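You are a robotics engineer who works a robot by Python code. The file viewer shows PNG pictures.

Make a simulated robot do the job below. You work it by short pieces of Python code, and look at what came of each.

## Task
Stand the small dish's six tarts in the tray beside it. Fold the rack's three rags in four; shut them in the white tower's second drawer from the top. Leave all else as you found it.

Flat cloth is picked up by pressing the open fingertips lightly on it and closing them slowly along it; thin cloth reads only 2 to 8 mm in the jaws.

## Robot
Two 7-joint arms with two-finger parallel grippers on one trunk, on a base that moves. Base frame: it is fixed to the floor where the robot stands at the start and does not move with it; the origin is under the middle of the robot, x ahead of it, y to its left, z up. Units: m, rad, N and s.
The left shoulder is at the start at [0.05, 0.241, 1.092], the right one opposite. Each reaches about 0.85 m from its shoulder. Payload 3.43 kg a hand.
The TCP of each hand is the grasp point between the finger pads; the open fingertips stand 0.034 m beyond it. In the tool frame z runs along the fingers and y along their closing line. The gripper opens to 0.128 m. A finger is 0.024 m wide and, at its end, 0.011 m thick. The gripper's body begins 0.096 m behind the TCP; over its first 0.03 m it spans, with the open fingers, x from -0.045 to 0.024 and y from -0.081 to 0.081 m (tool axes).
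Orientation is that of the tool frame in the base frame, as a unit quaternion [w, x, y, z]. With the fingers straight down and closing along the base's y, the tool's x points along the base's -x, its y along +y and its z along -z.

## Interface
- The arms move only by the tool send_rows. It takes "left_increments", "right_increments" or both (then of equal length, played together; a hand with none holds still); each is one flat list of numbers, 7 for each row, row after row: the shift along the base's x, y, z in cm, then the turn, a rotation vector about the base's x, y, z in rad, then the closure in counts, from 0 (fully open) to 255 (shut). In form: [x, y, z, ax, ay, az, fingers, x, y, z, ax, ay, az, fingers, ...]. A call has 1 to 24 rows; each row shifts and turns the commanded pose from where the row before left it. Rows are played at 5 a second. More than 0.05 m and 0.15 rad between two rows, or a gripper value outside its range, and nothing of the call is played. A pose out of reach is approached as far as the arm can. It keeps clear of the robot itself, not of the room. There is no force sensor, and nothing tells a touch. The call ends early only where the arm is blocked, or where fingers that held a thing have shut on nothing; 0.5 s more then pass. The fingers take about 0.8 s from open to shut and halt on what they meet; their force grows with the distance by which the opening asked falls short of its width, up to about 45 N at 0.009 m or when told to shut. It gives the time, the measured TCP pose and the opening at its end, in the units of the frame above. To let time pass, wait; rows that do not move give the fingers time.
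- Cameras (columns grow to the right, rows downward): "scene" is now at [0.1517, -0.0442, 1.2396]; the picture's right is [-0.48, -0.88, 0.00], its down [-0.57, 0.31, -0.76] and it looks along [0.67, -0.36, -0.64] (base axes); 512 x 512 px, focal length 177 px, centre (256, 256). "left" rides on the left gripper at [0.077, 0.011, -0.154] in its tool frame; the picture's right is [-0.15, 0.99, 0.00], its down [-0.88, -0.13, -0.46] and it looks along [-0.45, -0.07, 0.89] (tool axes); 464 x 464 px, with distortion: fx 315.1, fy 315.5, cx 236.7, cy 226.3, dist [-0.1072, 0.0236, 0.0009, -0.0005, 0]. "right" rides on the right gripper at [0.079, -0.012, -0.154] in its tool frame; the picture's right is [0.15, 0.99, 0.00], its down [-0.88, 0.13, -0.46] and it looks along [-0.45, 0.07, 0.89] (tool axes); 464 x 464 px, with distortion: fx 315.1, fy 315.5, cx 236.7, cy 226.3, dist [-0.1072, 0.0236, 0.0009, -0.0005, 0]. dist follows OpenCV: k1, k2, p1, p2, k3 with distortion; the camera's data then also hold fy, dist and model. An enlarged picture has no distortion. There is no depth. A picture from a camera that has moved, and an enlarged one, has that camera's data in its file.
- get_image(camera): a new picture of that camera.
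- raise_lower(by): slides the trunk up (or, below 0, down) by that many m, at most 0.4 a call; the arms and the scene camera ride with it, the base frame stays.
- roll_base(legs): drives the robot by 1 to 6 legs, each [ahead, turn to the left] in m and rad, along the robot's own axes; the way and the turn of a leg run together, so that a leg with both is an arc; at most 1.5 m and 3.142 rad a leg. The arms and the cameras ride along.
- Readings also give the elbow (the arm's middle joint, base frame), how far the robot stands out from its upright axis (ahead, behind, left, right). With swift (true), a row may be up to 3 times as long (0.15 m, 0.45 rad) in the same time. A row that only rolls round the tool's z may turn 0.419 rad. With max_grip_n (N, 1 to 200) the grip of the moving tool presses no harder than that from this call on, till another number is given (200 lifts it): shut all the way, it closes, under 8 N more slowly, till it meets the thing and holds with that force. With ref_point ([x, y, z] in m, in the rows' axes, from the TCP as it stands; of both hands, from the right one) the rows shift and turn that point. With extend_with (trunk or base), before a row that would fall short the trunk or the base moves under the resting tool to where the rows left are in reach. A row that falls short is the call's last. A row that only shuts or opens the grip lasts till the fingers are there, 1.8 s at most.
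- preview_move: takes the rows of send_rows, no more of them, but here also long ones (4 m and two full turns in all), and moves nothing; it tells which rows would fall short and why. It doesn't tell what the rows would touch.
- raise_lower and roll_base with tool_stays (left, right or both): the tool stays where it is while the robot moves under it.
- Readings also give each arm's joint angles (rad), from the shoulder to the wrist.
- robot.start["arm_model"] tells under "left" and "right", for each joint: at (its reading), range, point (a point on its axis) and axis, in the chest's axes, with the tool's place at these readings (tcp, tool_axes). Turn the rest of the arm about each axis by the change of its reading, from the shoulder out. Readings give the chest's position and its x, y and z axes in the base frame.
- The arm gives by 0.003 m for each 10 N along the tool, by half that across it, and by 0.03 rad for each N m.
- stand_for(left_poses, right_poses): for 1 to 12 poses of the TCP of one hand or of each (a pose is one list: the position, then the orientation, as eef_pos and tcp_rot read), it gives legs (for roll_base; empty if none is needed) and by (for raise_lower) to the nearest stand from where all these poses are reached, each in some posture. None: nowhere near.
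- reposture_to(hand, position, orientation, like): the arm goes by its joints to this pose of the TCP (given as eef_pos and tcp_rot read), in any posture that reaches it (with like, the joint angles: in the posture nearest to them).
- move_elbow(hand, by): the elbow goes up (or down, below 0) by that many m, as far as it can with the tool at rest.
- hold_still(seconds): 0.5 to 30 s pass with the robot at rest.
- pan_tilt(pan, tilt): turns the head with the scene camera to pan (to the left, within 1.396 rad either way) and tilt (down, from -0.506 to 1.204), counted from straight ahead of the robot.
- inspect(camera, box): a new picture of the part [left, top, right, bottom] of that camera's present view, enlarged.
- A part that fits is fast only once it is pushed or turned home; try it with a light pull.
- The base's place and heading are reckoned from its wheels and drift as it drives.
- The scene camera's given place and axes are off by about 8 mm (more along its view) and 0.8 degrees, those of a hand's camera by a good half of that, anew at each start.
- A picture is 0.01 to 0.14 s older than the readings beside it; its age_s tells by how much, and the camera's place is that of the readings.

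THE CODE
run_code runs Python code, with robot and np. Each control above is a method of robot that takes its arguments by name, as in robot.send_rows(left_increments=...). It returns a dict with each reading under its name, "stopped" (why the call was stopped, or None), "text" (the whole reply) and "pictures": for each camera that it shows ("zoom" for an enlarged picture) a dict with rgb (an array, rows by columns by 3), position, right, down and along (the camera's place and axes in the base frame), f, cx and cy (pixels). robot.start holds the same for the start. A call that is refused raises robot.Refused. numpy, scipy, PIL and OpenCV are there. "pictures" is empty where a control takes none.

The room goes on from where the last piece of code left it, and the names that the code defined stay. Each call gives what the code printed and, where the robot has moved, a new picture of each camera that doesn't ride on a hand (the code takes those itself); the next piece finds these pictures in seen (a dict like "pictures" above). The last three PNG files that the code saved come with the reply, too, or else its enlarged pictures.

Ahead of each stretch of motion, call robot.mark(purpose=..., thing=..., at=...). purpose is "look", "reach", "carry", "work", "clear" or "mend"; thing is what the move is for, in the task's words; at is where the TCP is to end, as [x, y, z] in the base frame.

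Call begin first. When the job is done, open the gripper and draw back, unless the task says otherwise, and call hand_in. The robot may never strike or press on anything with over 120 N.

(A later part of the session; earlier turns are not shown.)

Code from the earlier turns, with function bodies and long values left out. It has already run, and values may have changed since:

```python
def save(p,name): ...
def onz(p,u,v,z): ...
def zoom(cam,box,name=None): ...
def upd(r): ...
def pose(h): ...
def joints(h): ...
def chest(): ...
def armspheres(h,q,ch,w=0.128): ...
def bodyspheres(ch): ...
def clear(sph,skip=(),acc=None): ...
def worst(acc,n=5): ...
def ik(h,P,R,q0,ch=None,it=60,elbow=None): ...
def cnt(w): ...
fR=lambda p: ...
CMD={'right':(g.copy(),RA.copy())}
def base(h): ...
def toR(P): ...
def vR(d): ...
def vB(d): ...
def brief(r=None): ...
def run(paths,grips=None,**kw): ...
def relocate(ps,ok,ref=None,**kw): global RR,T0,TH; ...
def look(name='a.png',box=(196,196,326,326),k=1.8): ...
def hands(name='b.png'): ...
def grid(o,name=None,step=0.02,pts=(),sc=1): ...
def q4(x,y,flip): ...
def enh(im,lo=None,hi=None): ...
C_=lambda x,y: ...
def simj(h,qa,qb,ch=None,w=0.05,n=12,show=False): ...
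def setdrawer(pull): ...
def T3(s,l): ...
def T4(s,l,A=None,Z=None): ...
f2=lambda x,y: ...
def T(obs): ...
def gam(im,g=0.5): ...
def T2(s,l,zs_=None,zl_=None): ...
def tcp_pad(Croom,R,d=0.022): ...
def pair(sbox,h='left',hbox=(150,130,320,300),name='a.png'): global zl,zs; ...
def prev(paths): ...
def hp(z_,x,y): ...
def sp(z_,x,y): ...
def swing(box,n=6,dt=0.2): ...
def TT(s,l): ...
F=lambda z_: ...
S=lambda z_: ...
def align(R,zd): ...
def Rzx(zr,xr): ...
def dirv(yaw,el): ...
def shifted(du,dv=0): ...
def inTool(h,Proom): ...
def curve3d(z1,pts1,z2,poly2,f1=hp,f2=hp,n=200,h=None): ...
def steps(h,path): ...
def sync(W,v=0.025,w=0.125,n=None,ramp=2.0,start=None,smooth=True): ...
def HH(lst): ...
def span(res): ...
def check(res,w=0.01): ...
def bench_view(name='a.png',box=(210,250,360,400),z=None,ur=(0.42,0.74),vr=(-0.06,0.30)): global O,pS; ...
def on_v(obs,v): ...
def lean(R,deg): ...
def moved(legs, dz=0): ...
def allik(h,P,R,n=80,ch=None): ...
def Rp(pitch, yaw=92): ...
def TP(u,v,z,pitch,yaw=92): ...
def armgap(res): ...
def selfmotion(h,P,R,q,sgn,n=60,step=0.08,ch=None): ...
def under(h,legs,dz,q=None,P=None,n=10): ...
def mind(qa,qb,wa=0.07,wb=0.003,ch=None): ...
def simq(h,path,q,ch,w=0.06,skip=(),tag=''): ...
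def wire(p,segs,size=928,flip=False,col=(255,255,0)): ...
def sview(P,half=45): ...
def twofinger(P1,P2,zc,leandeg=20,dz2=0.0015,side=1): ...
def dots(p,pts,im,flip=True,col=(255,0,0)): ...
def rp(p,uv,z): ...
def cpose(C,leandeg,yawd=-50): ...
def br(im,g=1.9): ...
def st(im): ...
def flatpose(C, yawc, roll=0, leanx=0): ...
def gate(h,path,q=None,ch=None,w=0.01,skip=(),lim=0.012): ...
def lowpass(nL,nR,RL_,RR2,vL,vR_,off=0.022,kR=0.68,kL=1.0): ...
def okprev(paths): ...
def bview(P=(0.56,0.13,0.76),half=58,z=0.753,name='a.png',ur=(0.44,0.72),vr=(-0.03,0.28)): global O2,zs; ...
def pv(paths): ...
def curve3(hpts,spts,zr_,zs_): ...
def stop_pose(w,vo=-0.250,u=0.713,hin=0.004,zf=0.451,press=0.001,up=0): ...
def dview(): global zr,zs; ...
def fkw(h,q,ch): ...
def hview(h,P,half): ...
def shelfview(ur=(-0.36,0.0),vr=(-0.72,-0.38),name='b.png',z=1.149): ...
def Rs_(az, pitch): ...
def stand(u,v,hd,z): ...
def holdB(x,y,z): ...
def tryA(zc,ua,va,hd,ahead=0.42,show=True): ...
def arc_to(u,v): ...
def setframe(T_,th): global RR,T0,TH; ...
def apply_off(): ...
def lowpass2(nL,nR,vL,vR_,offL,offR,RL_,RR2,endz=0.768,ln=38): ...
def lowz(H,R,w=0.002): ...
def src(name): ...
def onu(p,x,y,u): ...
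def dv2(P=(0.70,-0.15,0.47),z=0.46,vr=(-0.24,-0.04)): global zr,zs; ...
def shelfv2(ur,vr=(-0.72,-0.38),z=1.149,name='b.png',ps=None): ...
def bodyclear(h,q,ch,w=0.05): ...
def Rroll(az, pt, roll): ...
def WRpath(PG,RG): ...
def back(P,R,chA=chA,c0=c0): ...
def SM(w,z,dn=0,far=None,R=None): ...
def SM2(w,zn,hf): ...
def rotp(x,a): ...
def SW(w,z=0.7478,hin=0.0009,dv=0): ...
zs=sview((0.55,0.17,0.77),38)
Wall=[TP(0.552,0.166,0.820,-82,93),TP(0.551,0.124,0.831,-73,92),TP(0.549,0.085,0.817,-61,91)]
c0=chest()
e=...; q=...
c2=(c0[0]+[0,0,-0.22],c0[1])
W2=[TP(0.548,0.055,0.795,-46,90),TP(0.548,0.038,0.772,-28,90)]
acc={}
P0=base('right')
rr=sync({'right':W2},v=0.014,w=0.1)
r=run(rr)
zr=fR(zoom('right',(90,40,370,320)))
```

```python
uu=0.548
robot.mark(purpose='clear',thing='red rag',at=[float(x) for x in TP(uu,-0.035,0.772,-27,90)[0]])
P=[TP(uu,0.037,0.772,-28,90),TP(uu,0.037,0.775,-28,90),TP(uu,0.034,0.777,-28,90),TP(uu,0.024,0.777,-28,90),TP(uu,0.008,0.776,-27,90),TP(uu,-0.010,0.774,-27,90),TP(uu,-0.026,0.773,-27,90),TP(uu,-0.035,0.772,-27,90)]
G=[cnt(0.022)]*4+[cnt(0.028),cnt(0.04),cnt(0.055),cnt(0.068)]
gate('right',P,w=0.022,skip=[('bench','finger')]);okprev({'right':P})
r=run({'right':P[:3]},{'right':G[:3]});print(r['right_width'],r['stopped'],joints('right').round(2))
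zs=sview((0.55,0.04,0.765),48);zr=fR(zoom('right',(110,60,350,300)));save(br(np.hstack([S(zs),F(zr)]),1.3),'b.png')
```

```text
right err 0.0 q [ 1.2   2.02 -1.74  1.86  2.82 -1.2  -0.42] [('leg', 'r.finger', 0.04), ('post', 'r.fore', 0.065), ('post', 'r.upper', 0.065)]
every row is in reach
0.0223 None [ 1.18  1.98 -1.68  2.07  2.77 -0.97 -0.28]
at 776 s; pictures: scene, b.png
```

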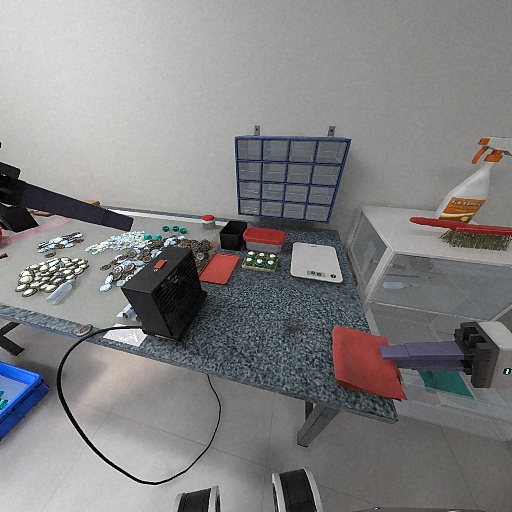

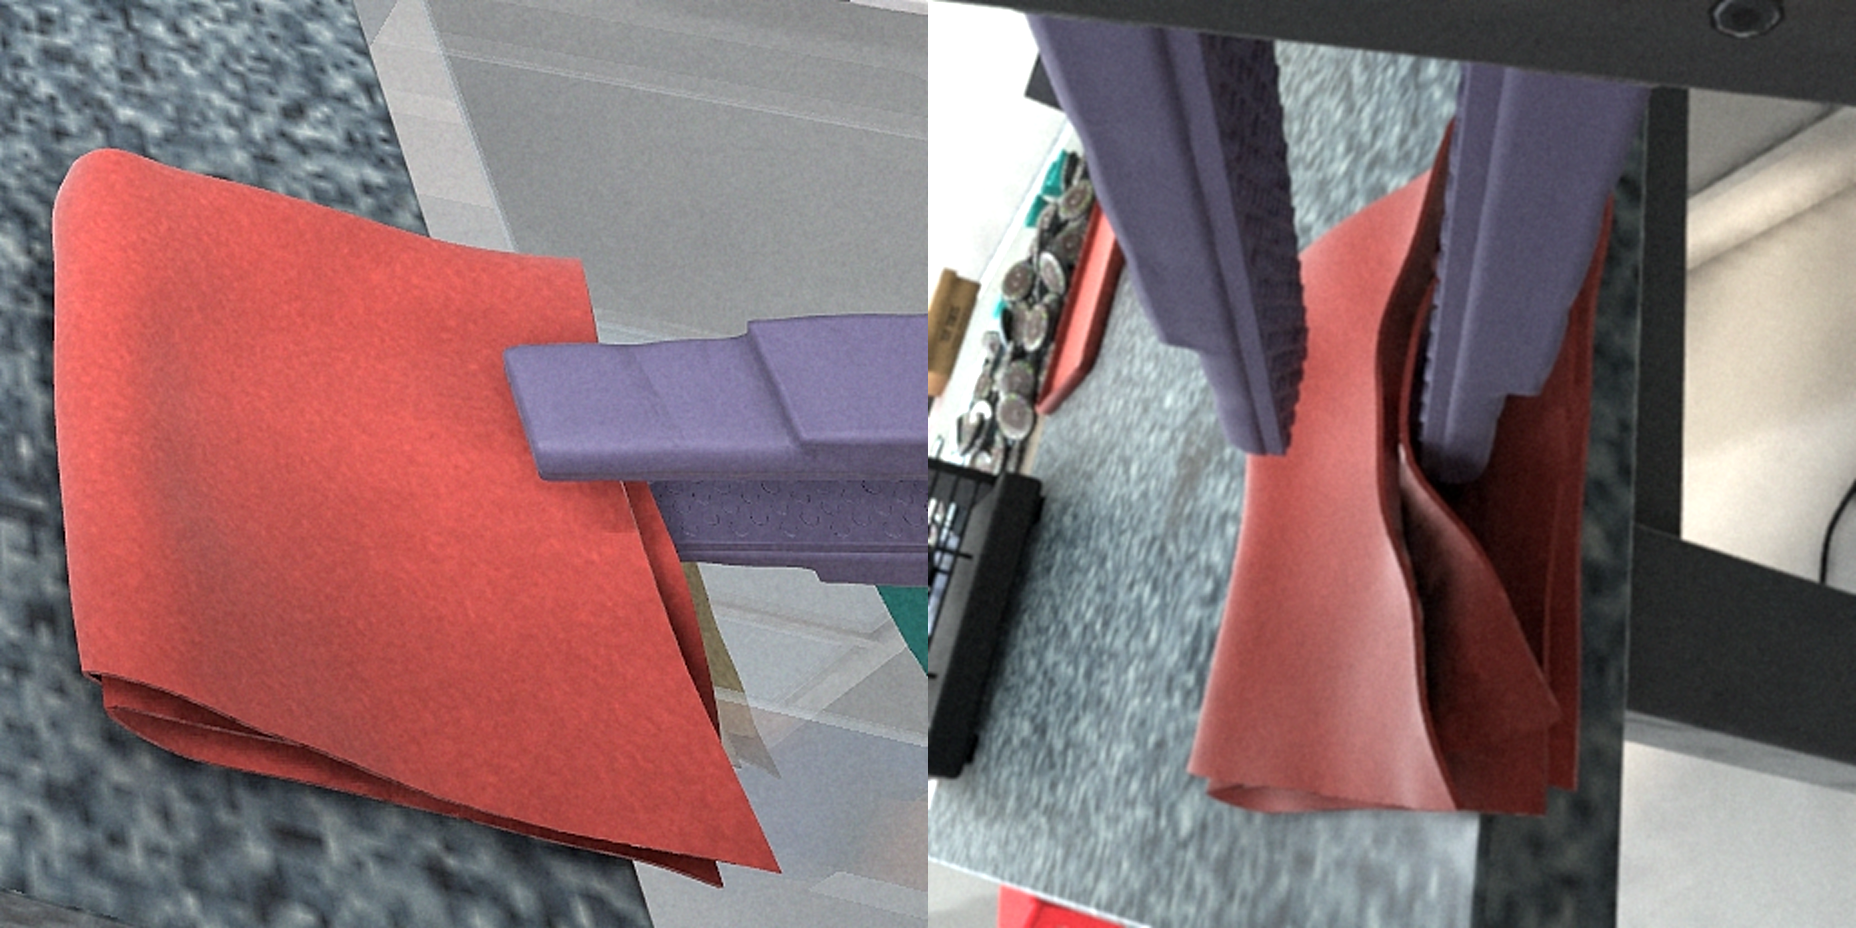

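```python
r=run({'right':P[3:]},{'right':G[3:]});print(r['right_width'],r['stopped'],joints('right').round(2))
bview(P=(0.55,0.06,0.76),half=66,ur=(0.45,0.67),vr=(-0.04,0.18));zr=fR(zoom('right',(90,40,370,320)));save(br(np.hstack([S(zs),F(zr)]),1.3),'b.png')
```

```text
0.068 None [ 1.34  2.04 -1.81  1.86  2.74 -1.22 -0.34]
at 778 s; pictures: scene, a.png, b.png
```

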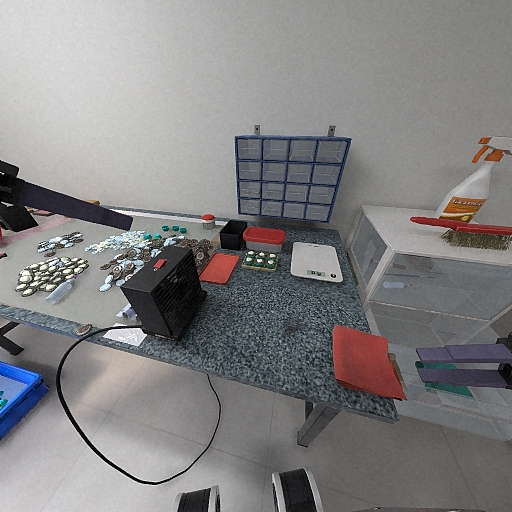

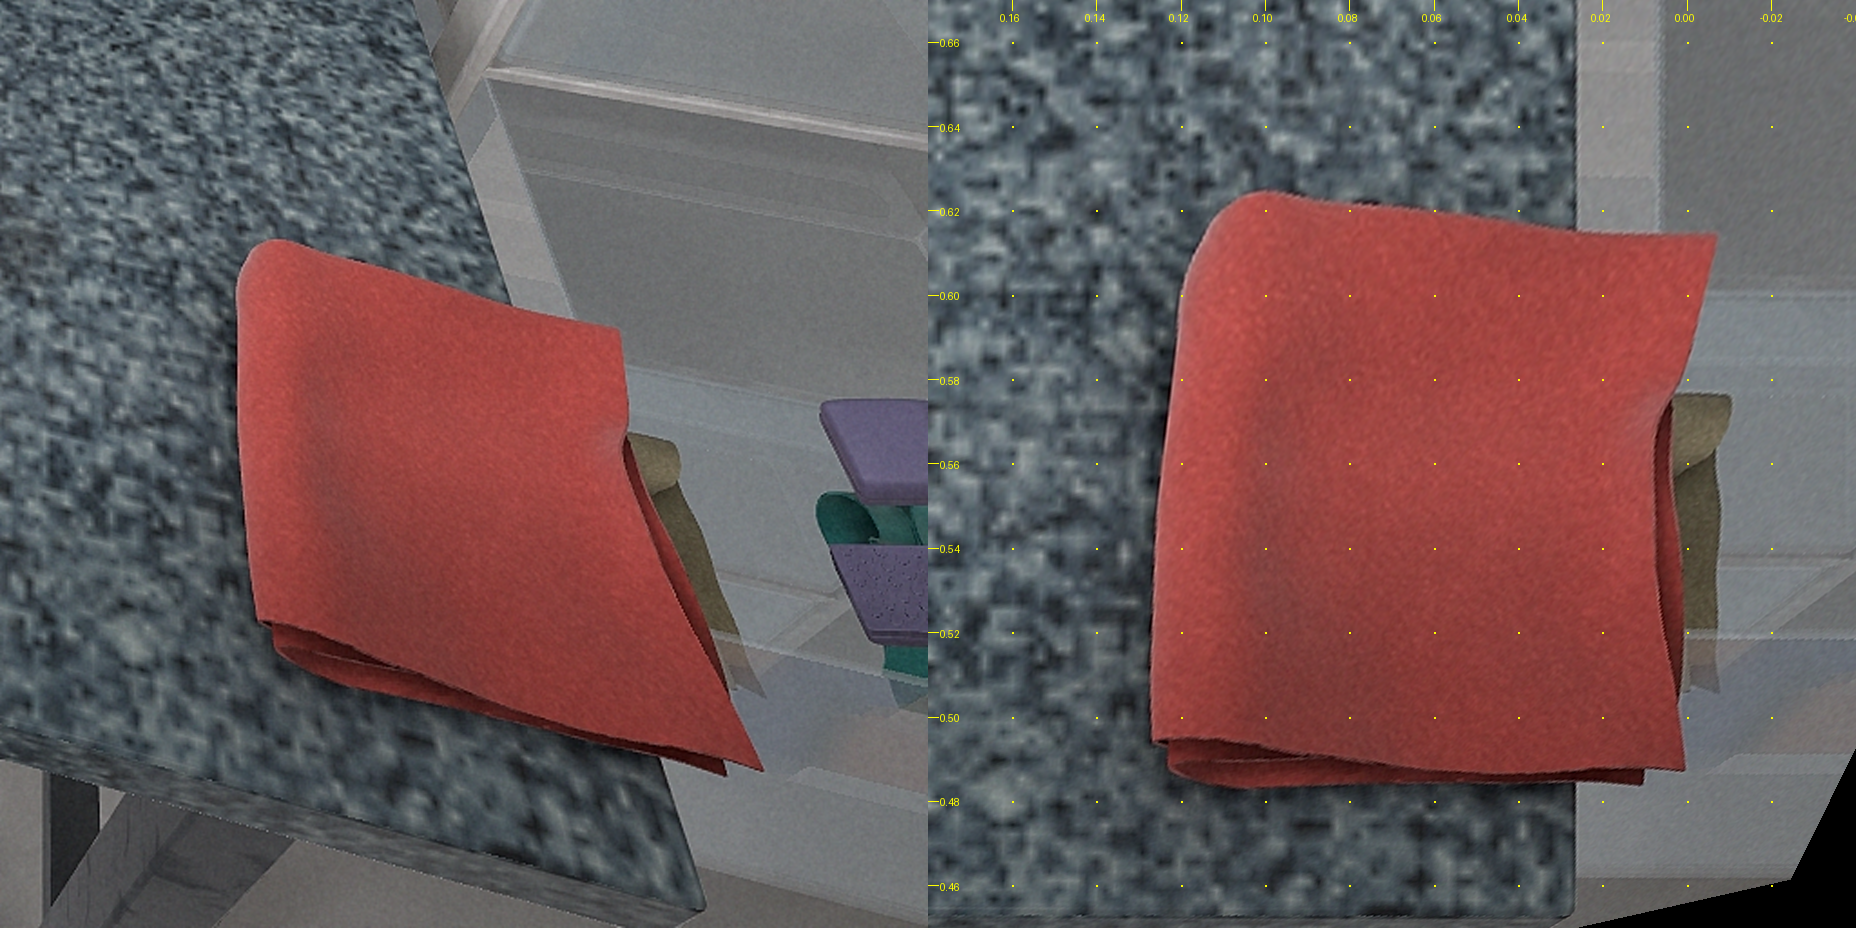

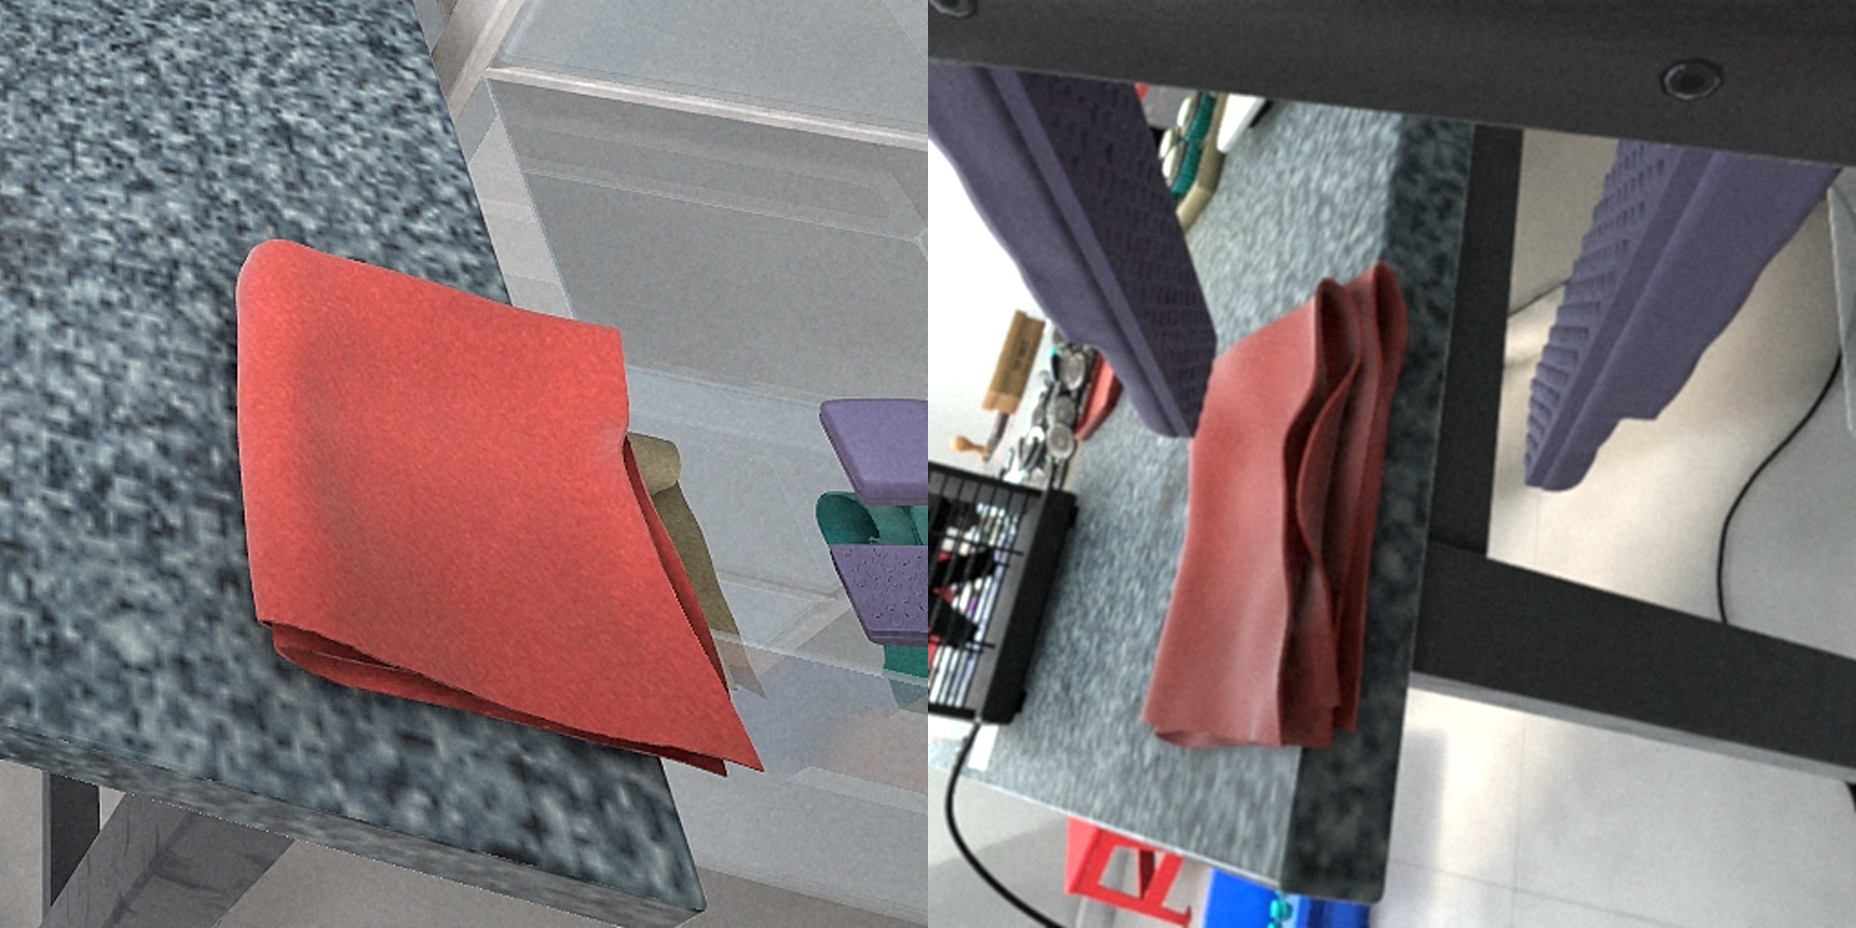

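```python
for a,b in [((764,771),(1283,746)),((727,776),(1331,746)),((620,329),(1320,290)),((623,455),(1285,440))]:
    print(T([sp(zs,*a),hp(zr,b[0]-928,b[1])]))
Wg=[TP(0.549,-0.012,0.765,-27,90),TP(0.549,0.0255,0.7565,-27,90)]
rr=sync({'right':Wg},v=0.014)
gate('right',rr['right'],w=0.085,skip=[('leg','finger'),('bench','finger')]);okprev(rr)
robot.mark(purpose='reach',thing='folded red rag',at=[float(x) for x in Wg[-1][0]])
n=len(rr['right'])
r=run(rr,{'right':[cnt(0.08)]*(n-1)+[cnt(0.072)]})
r=run({'right':[base('right')]*3},{'right':[cnt(0.058),cnt(0.044),cnt(0.032)]});print(r['right_width'],joints('right').round(2))
zs=sview((0.55,0.04,0.76),50);zr=fR(zoom('right',(110,60,350,300)));save(br(np.hstack([S(zs),F(zr)]),1.3),'b.png')
```

```text
(array([0.483, 0.005, 0.761]), array([0.0009, 0.0009]))
(array([0.485, 0.008, 0.748]), array([0.0009, 0.0009]))
(array([0.597, 0.007, 0.772]), array([0.0025, 0.0025]))
(array([0.557, 0.018, 0.77 ]), array([0.0014, 0.0014]))
right err 0.0 q [ 1.33  1.97 -1.85  2.01  2.73 -1.01 -0.31] [('post', 'r.fore', 0.063), ('post', 'r.upper', 0.063), ('dfront', 'r.finger', 0.067)]
every row is in reach
0.032 [ 1.32  1.96 -1.85  2.01  2.73 -1.01 -0.31]
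at 783 s; pictures: scene, b.png
```

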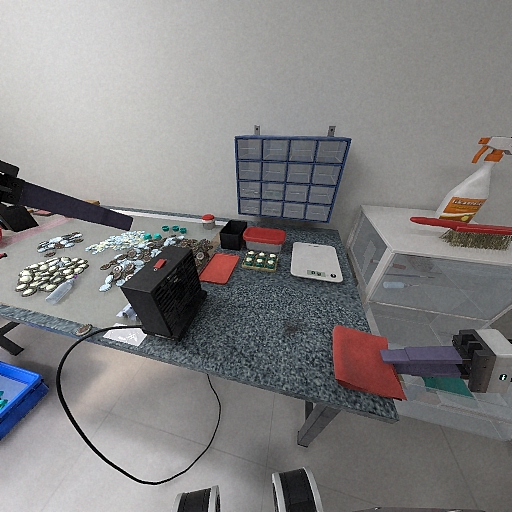

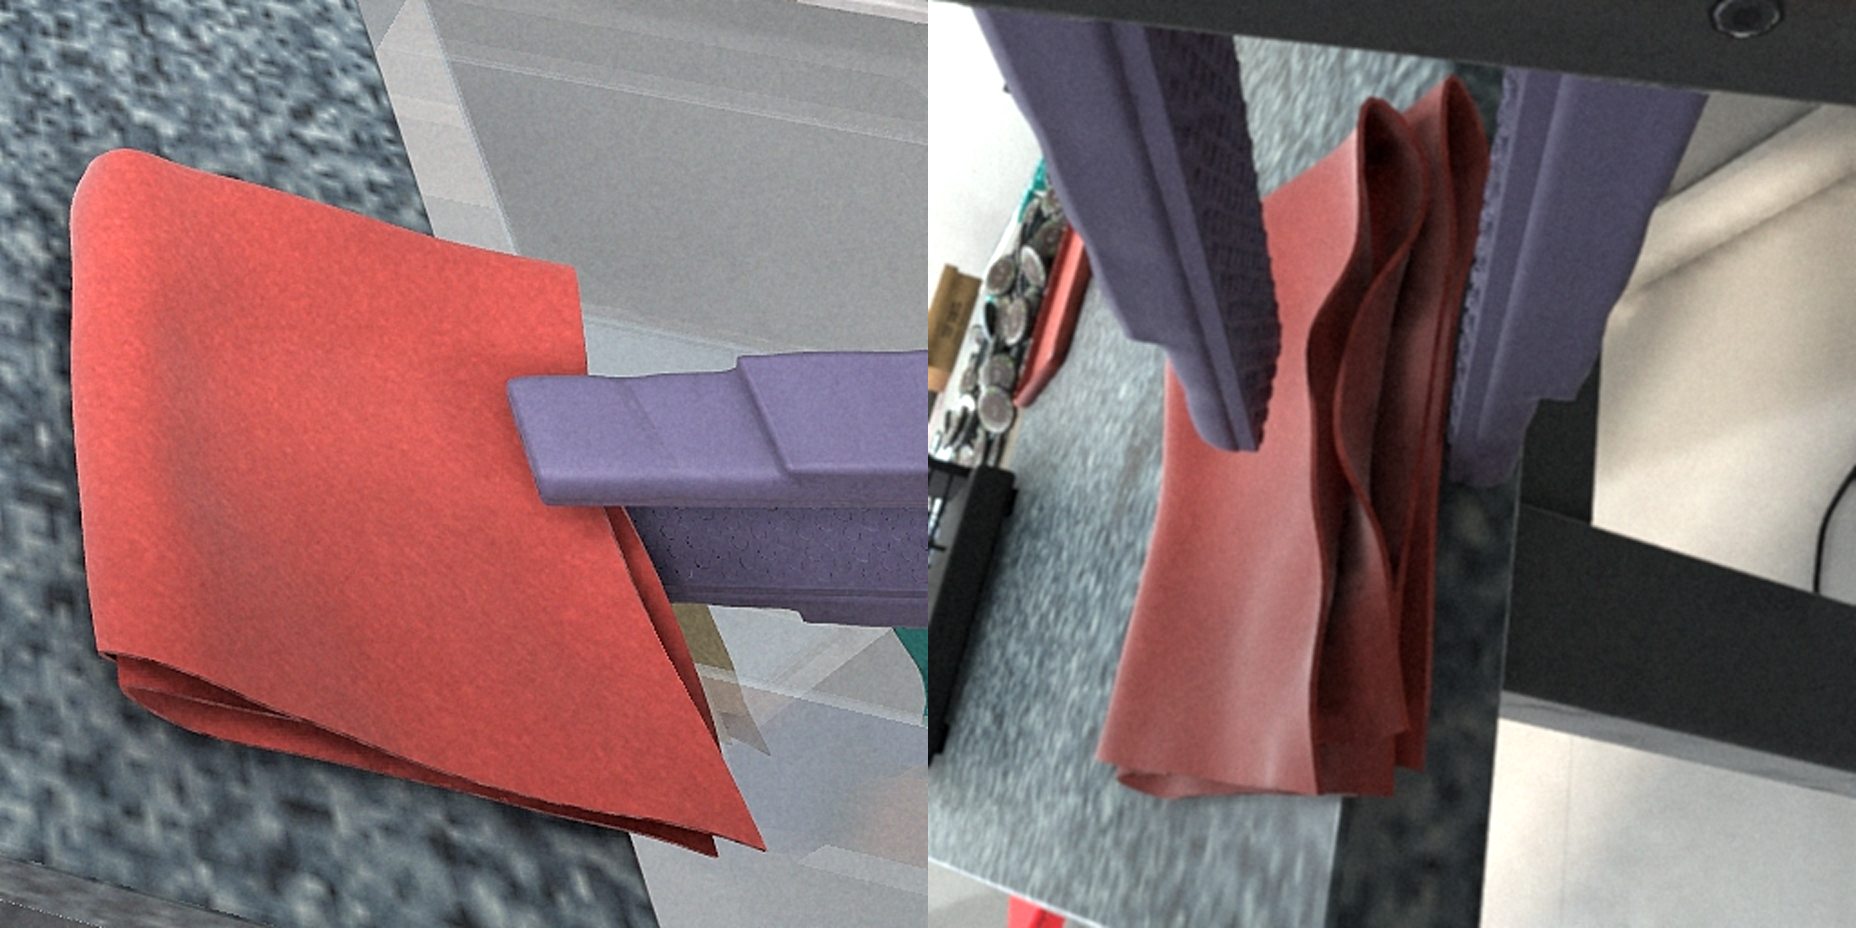

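```python
Pc=[TP(0.549,0.026,0.758,-27,90),TP(0.549,0.0275,0.760,-27,90),TP(0.549,0.028,0.761,-27,90)]
r=run({'right':Pc},{'right':[cnt(0.022),cnt(0.013),255]},max_grip_n=18)
if r['right_width']>0.007: r=run({'right':[base('right')]},{'right':255})
print(r['right_width'])
za=fR(zoom('right',(130,80,330,280)));zb=sview((0.55,0.03,0.76),30)
Wl=[TP(0.553,0.027,0.785,-37,90),TP(0.562,0.026,0.828,-56,90)]
rr=sync({'right':Wl},v=0.018,w=0.11);gate('right',rr['right'],w=0.005,skip=[('leg','finger'),('bench','finger')]);okprev(rr)
robot.mark(purpose='carry',thing='folded red rag',at=[float(x) for x in TP(0.705,-0.24,0.475,-65,90)[0]])
assert 0.003<r['right_width']<0.009
r=run(rr);print(r['right_width'],joints('right').round(2))
zs=sview((0.555,0.04,0.79),55);zr=fR(zoom('right',(110,90,350,330)));save(br(np.hstack([S(zs),F(zr)]),1.3),'b.png');save(br(np.hstack([S(zb),F(za)]),1.4),'a.png')
```

```text
0.0044
right err 0.0 q [ 1.16  1.93 -1.08  2.23  2.23 -1.2   0.59] [('post', 'r.fore', 0.064), ('post', 'r.upper', 0.064), ('shelf', 'r.fore', 0.077)]
every row is in reach
0.0044 [ 1.16  1.93 -1.08  2.23  2.23 -1.2   0.6 ]
at 786 s; pictures: scene, b.png, a.png
```

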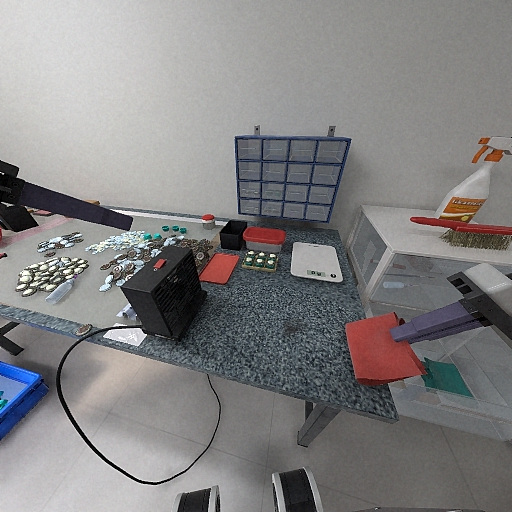

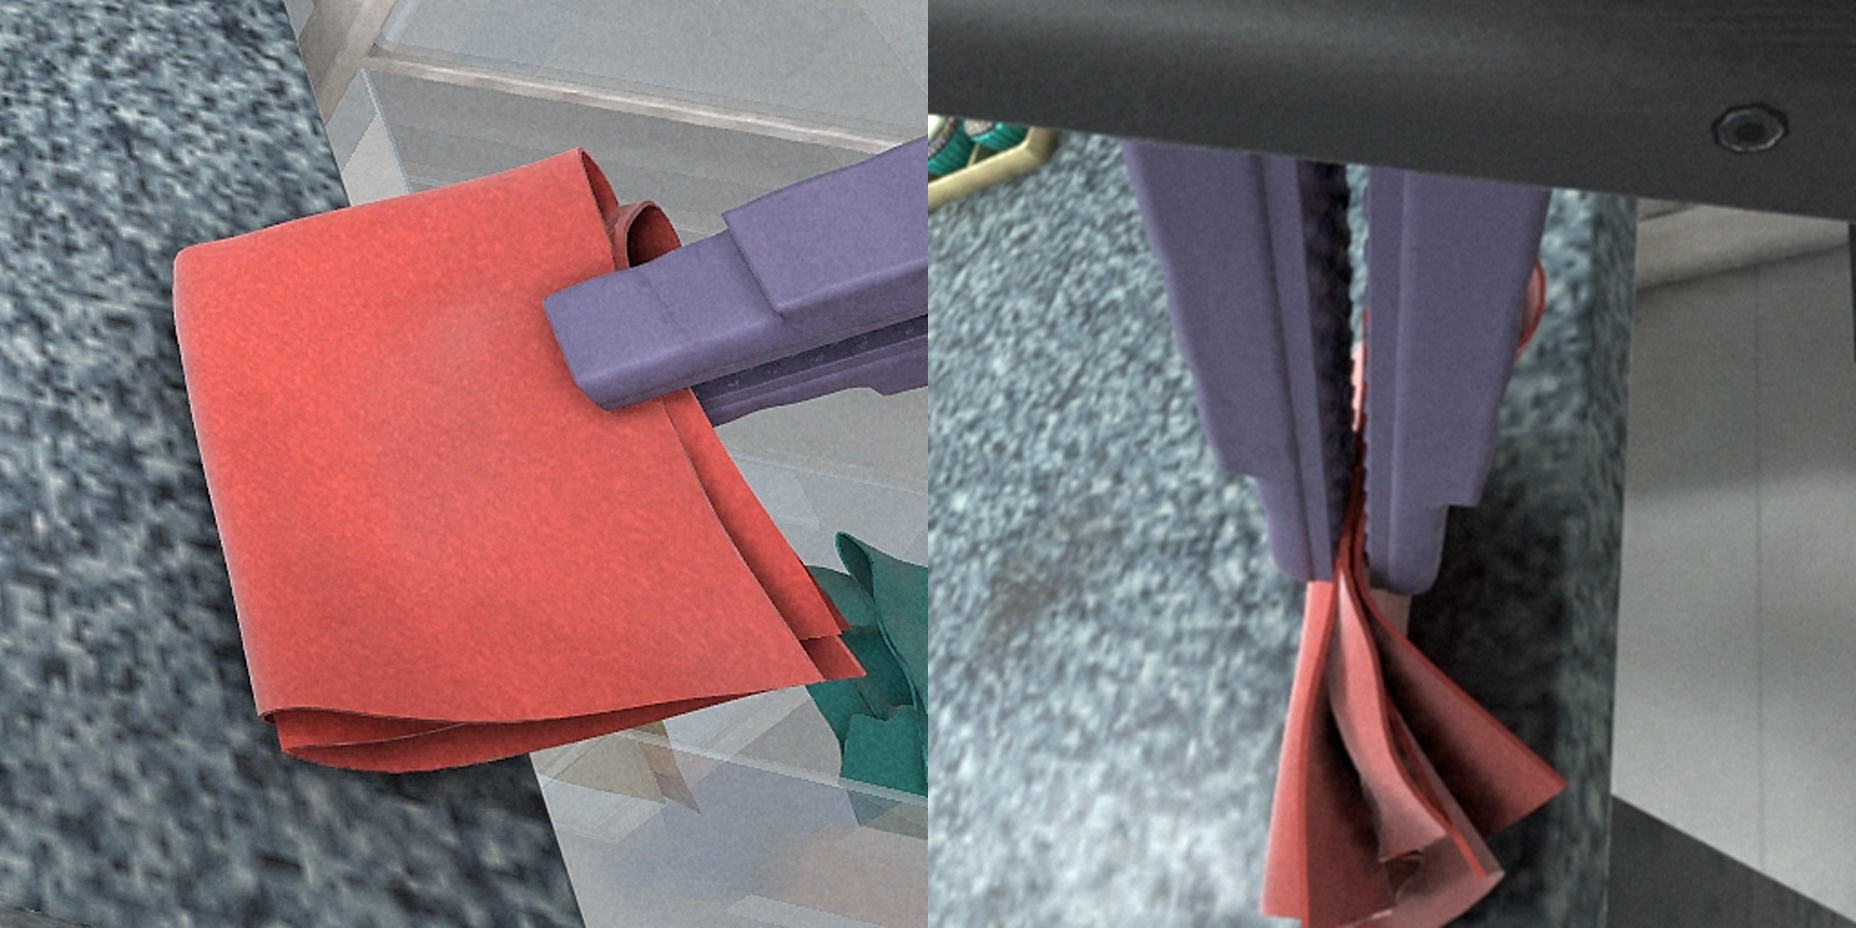

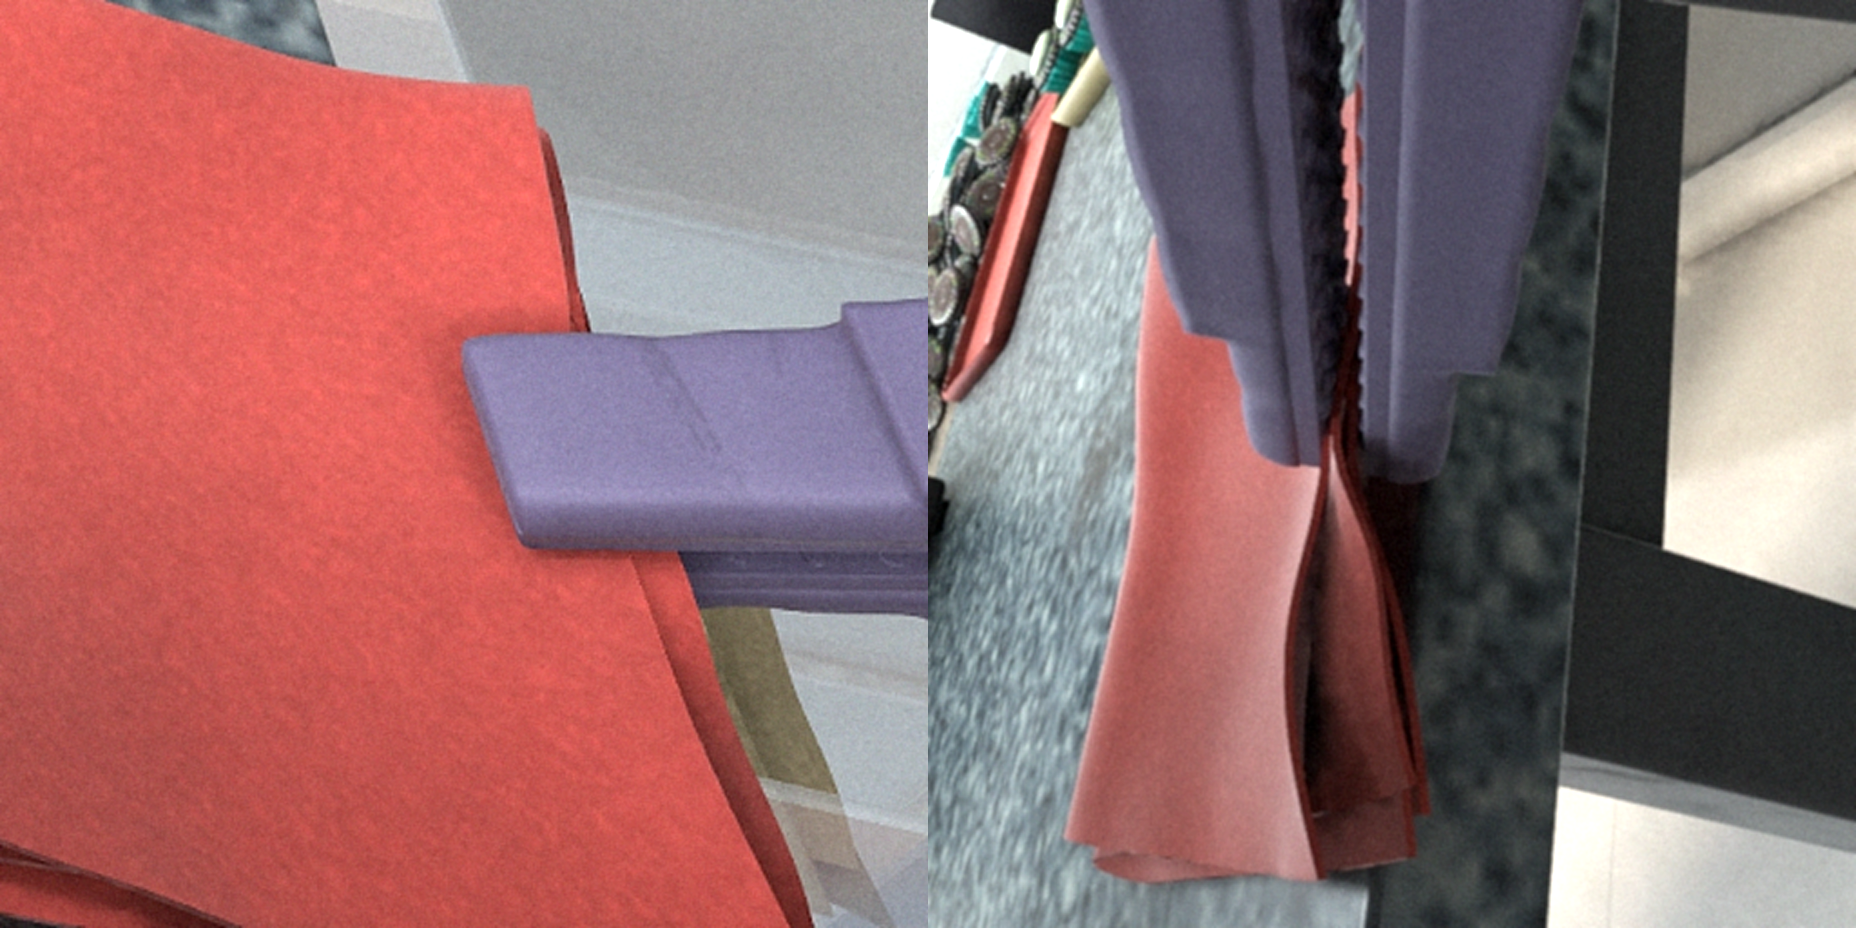

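```python
Wc=[TP(0.580,0.010,0.866,-66,90),TP(0.625,-0.04,0.868,-74,90),TP(0.68,-0.11,0.828,-77,90),TP(0.702,-0.14,0.755,-76,90),TP(0.705,-0.138,0.68,-73,90),TP(0.705,-0.126,0.62,-69,90),TP(0.705,-0.120,0.585,-66,90)]
Wd=[TP(0.705,-0.116,0.555,-64,90),TP(0.705,-0.138,0.533,-61,90),TP(0.705,-0.16,0.508,-58,90),TP(0.705,-0.18,0.477,-55,90)]
rr=sync({'right':Wc},v=0.026,w=0.11);q=gate('right',rr['right'],w=0.006,skip=[('leg','finger'),('bench','finger')]);okprev(rr);print(len(rr['right']))
r3=sync({'right':Wd},start={'right':Wc[-1]},v=0.012);simq('right',r3['right'],q,chest(),0.03,skip=[('dfloor','finger')])
prev({'right':[rr['right'][i] for i in (4,8,12,-1)]+[Wd[1],Wd[-1]]})
r=run(rr);print(r['right_width'],r['stopped'],joints('right').round(2))
zs=sview((0.70,-0.13,0.53),40);zr=fR(zoom('right',(80,40,380,340)))
save(br(np.hstack([S(zs),F(zr)]),1.3),'a.png')
```

```text
right err 0.0 q [ 0.7   1.44 -1.16  1.32  2.06 -1.07 -0.02] [('tophandle', 'r.wrist', 0.04), ('dleft', 'r.finger', 0.041), ('tophandle', 'r.fore', 0.047)]
every row is in reach
19
 right err 0.0111 q [ 0.58  0.96 -0.85  0.3   2.11 -1.41 -0.7 ] elb [ 0.49 -0.18  0.85] [('dleft', 'r.finger', 0.027), ('dfront', 'r.cam', 0.027), ('dhandle', 'r.cam', 0.032), ('tophandle', 'r.wrist', 0.04)]
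right hand would fall short: row 6 (row 6: the arm is stretched; short by 0.005 m and 0.0 rad; the last pose is in reach with the trunk moved by -0.15 m; with extend_with the robot looks for a place from which the rows are in reach)
right off by mm [-0.4 -0.  -1.6]
0.0044 None [ 0.65  1.44 -1.1   1.33  2.04 -1.07 -0.  ]
at 791 s; pictures: scene, a.png
```

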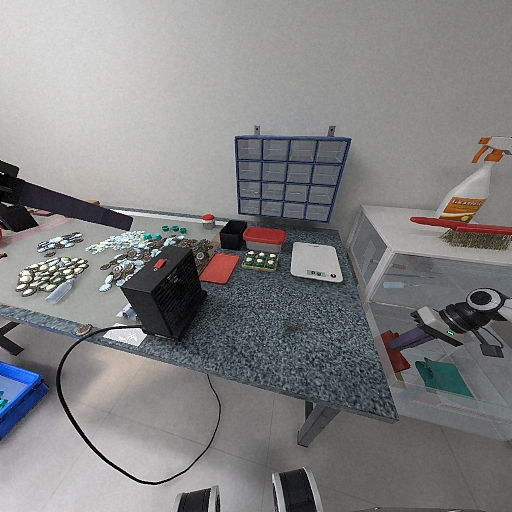

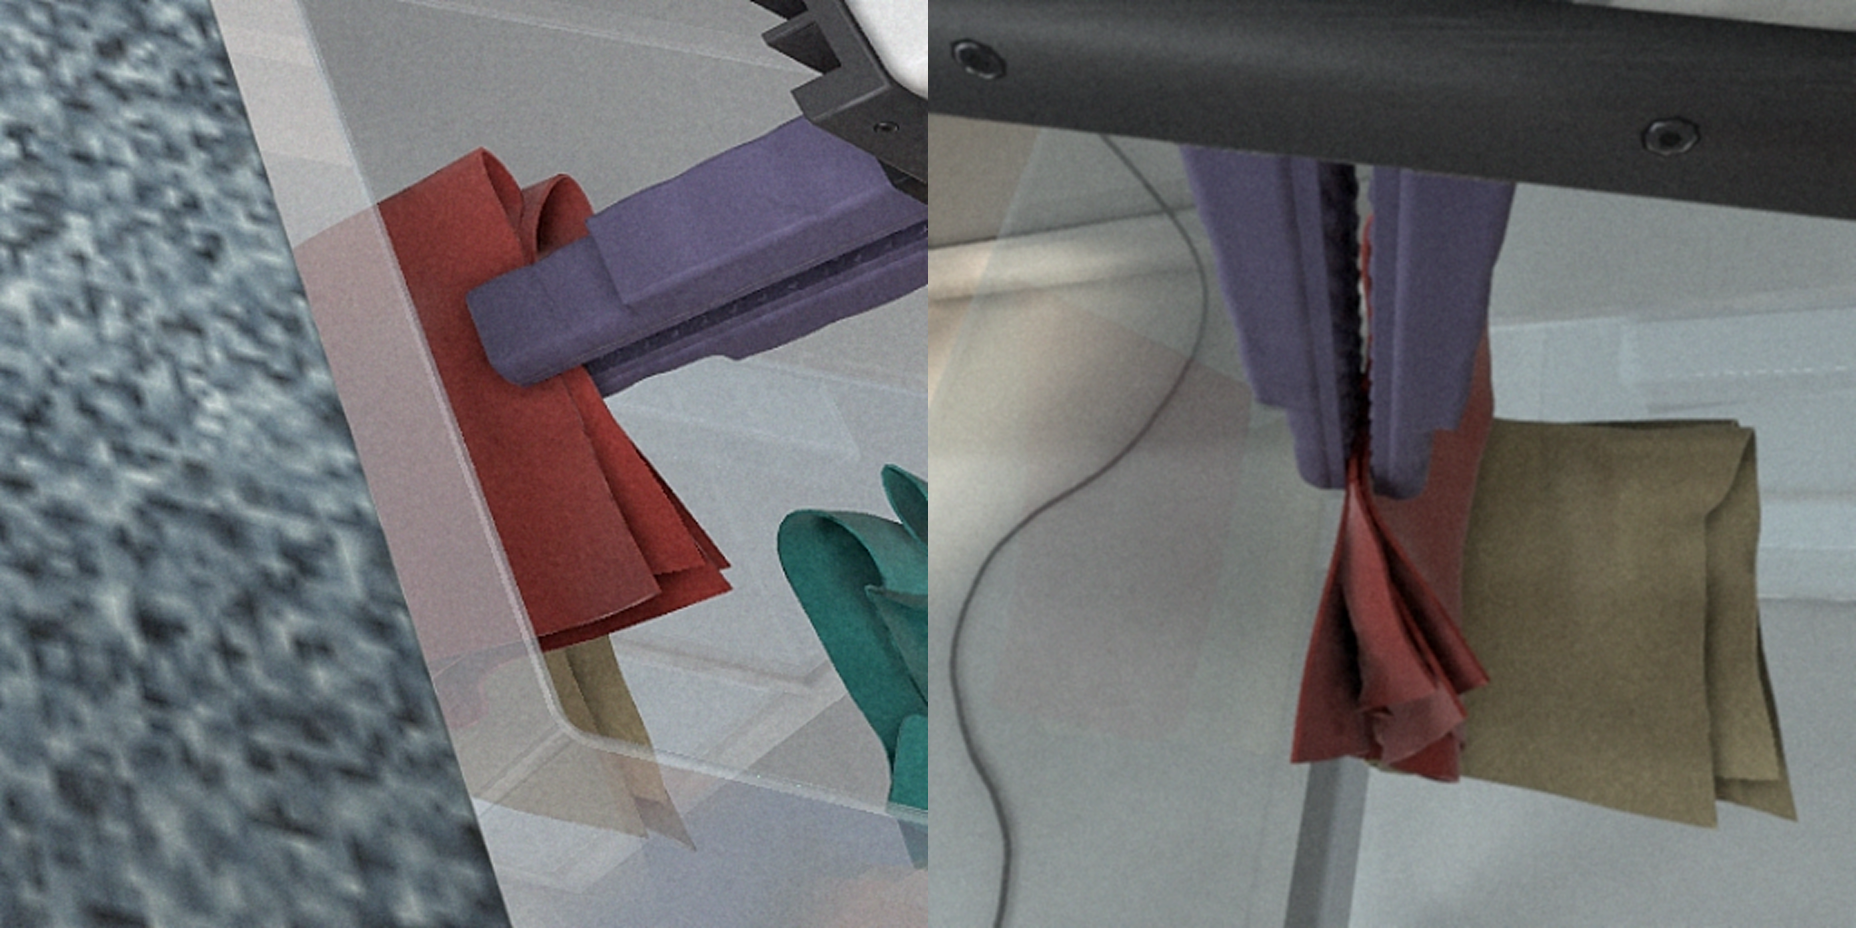

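```python
print('red spine',T([sp(zs,452,724),hp(zr,1456-928,780)]),'beige top corner',T([sp(zs,648,836),hp(zr,1716-928,827)]),'beige low corner',T([sp(zs,695,850),hp(zr,1797-928,821)]))
for b in [(1490,420),(1462,560),(1370,765)]: print(b,toR(onz(*hp(zr,b[0]-928,b[1]),0.49)).round(3),toR(onz(*hp(zr,b[0]-928,b[1]),0.465)).round(3))
c0=chest();c2=(c0[0]+[0,0,-0.03],c0[1]);acc={};clear(armspheres('left',joints('left'),c2),acc=acc);clear(bodyspheres(c2),acc=acc);clear(armspheres('right',joints('right'),c2,0.005),acc=acc);print(worst(acc))
for pf in(-56,-53,-50):
    Wd=[TP(0.705,-0.138,0.533,(-66*2+pf)/3,90),TP(0.705,-0.16,0.508,(-66+2*pf)/3,90),TP(0.705,-0.18,0.477,pf,90)]
    r3=sync({'right':Wd},start={'right':TP(0.705,-0.12,0.555,-66,90)},v=0.012);simq('right',r3['right'],joints('right'),c2,0.03,skip=[('dfloor','finger'),('dleft','finger')],tag=str(pf))
```

```text
red spine (array([ 0.642, -0.12 ,  0.496]), array([0.001, 0.001])) beige top corner (array([ 0.641, -0.184,  0.462]), array([0.0006, 0.0006])) beige low corner (array([ 0.646, -0.204,  0.45 ]), array([0.0008, 0.0008]))
(1490, 420) [ 0.752 -0.118  0.49 ] [ 0.763 -0.109  0.465]
(1462, 560) [ 0.704 -0.113  0.49 ] [ 0.711 -0.104  0.465]
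(1370, 765) [ 0.642 -0.091  0.49 ] [ 0.644 -0.08   0.465]
[('dleft', 'r.finger', 0.043), ('tophandle', 'r.wrist', 0.046), ('tophandle', 'r.fore', 0.053), ('dfront', 'r.cam', 0.058), ('dleft', 'r.body', 0.06)]
-56 right err 0.0 q [ 0.59  1.11 -1.07  0.53  2.31 -1.32 -0.61] elb [ 0.47 -0.22  0.85] [('dfront', 'r.cam', 0.031), ('dhandle', 'r.cam', 0.036), ('dright', 'r.wrist', 0.043), ('tophandle', 'r.wrist', 0.047)]
-53 right err 0.0 q [ 0.65  1.01 -1.07  0.29  2.31 -1.45 -0.72] elb [ 0.49 -0.19  0.84] [('dright', 'r.wrist', 0.029), ('dfront', 'r.cam', 0.031), ('dright', 'r.fore', 0.036), ('dhandle', 'r.cam', 0.036)]
-50 right err 0.0158 q [ 0.72  0.9  -0.72  0.05  1.95 -1.59 -0.81] elb [ 0.51 -0.16  0.83] [('dright', 'r.wrist', 0.025), ('dfront', 'r.cam', 0.027), ('dright', 'r.fore', 0.032), ('dhandle', 'r.cam', 0.032)]
at 791 s; pictures: none, as the robot has not moved
```

```python
r=run({'right':[TP(0.7055,-0.115,0.585,-66,90),TP(0.706,-0.109,0.584,-66,90)]})
r=upd(robot.raise_lower(by=-0.03));CMD.clear();print(r['stopped'],r['right_width'],toR(pose('right')[0]+0.034*pose('right')[1][:,2]))
Wd=[TP(0.706,-0.132,0.536,-63,90),TP(0.706,-0.157,0.511,-60,90),TP(0.706,-0.170,0.494,-58,90)]
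rr=sync({'right':Wd},v=0.012,w=0.08);gate('right',rr['right'],w=0.006,skip=[('dfloor','finger'),('dleft','finger')],lim=0.025);okprev(rr)
r=run(rr);print(r['right_width'],joints('right').round(2))
dv2(P=(0.70,-0.16,0.48),z=0.47);save(br(F(zr),1.3),'b.png')
```

```text
None 0.0044 [ 0.706  -0.1088  0.5535]
right err 0.0 q [ 0.61  1.23 -1.18  0.77  2.35 -1.21 -0.5 ] [('dfront', 'r.cam', 0.032), ('dhandle', 'r.cam', 0.037), ('tophandle', 'r.wrist', 0.046)]
every row is in reach
0.0044 [ 0.59  1.24 -1.15  0.78  2.35 -1.2  -0.5 ]
at 796 s; pictures: scene, a.png, b.png
```

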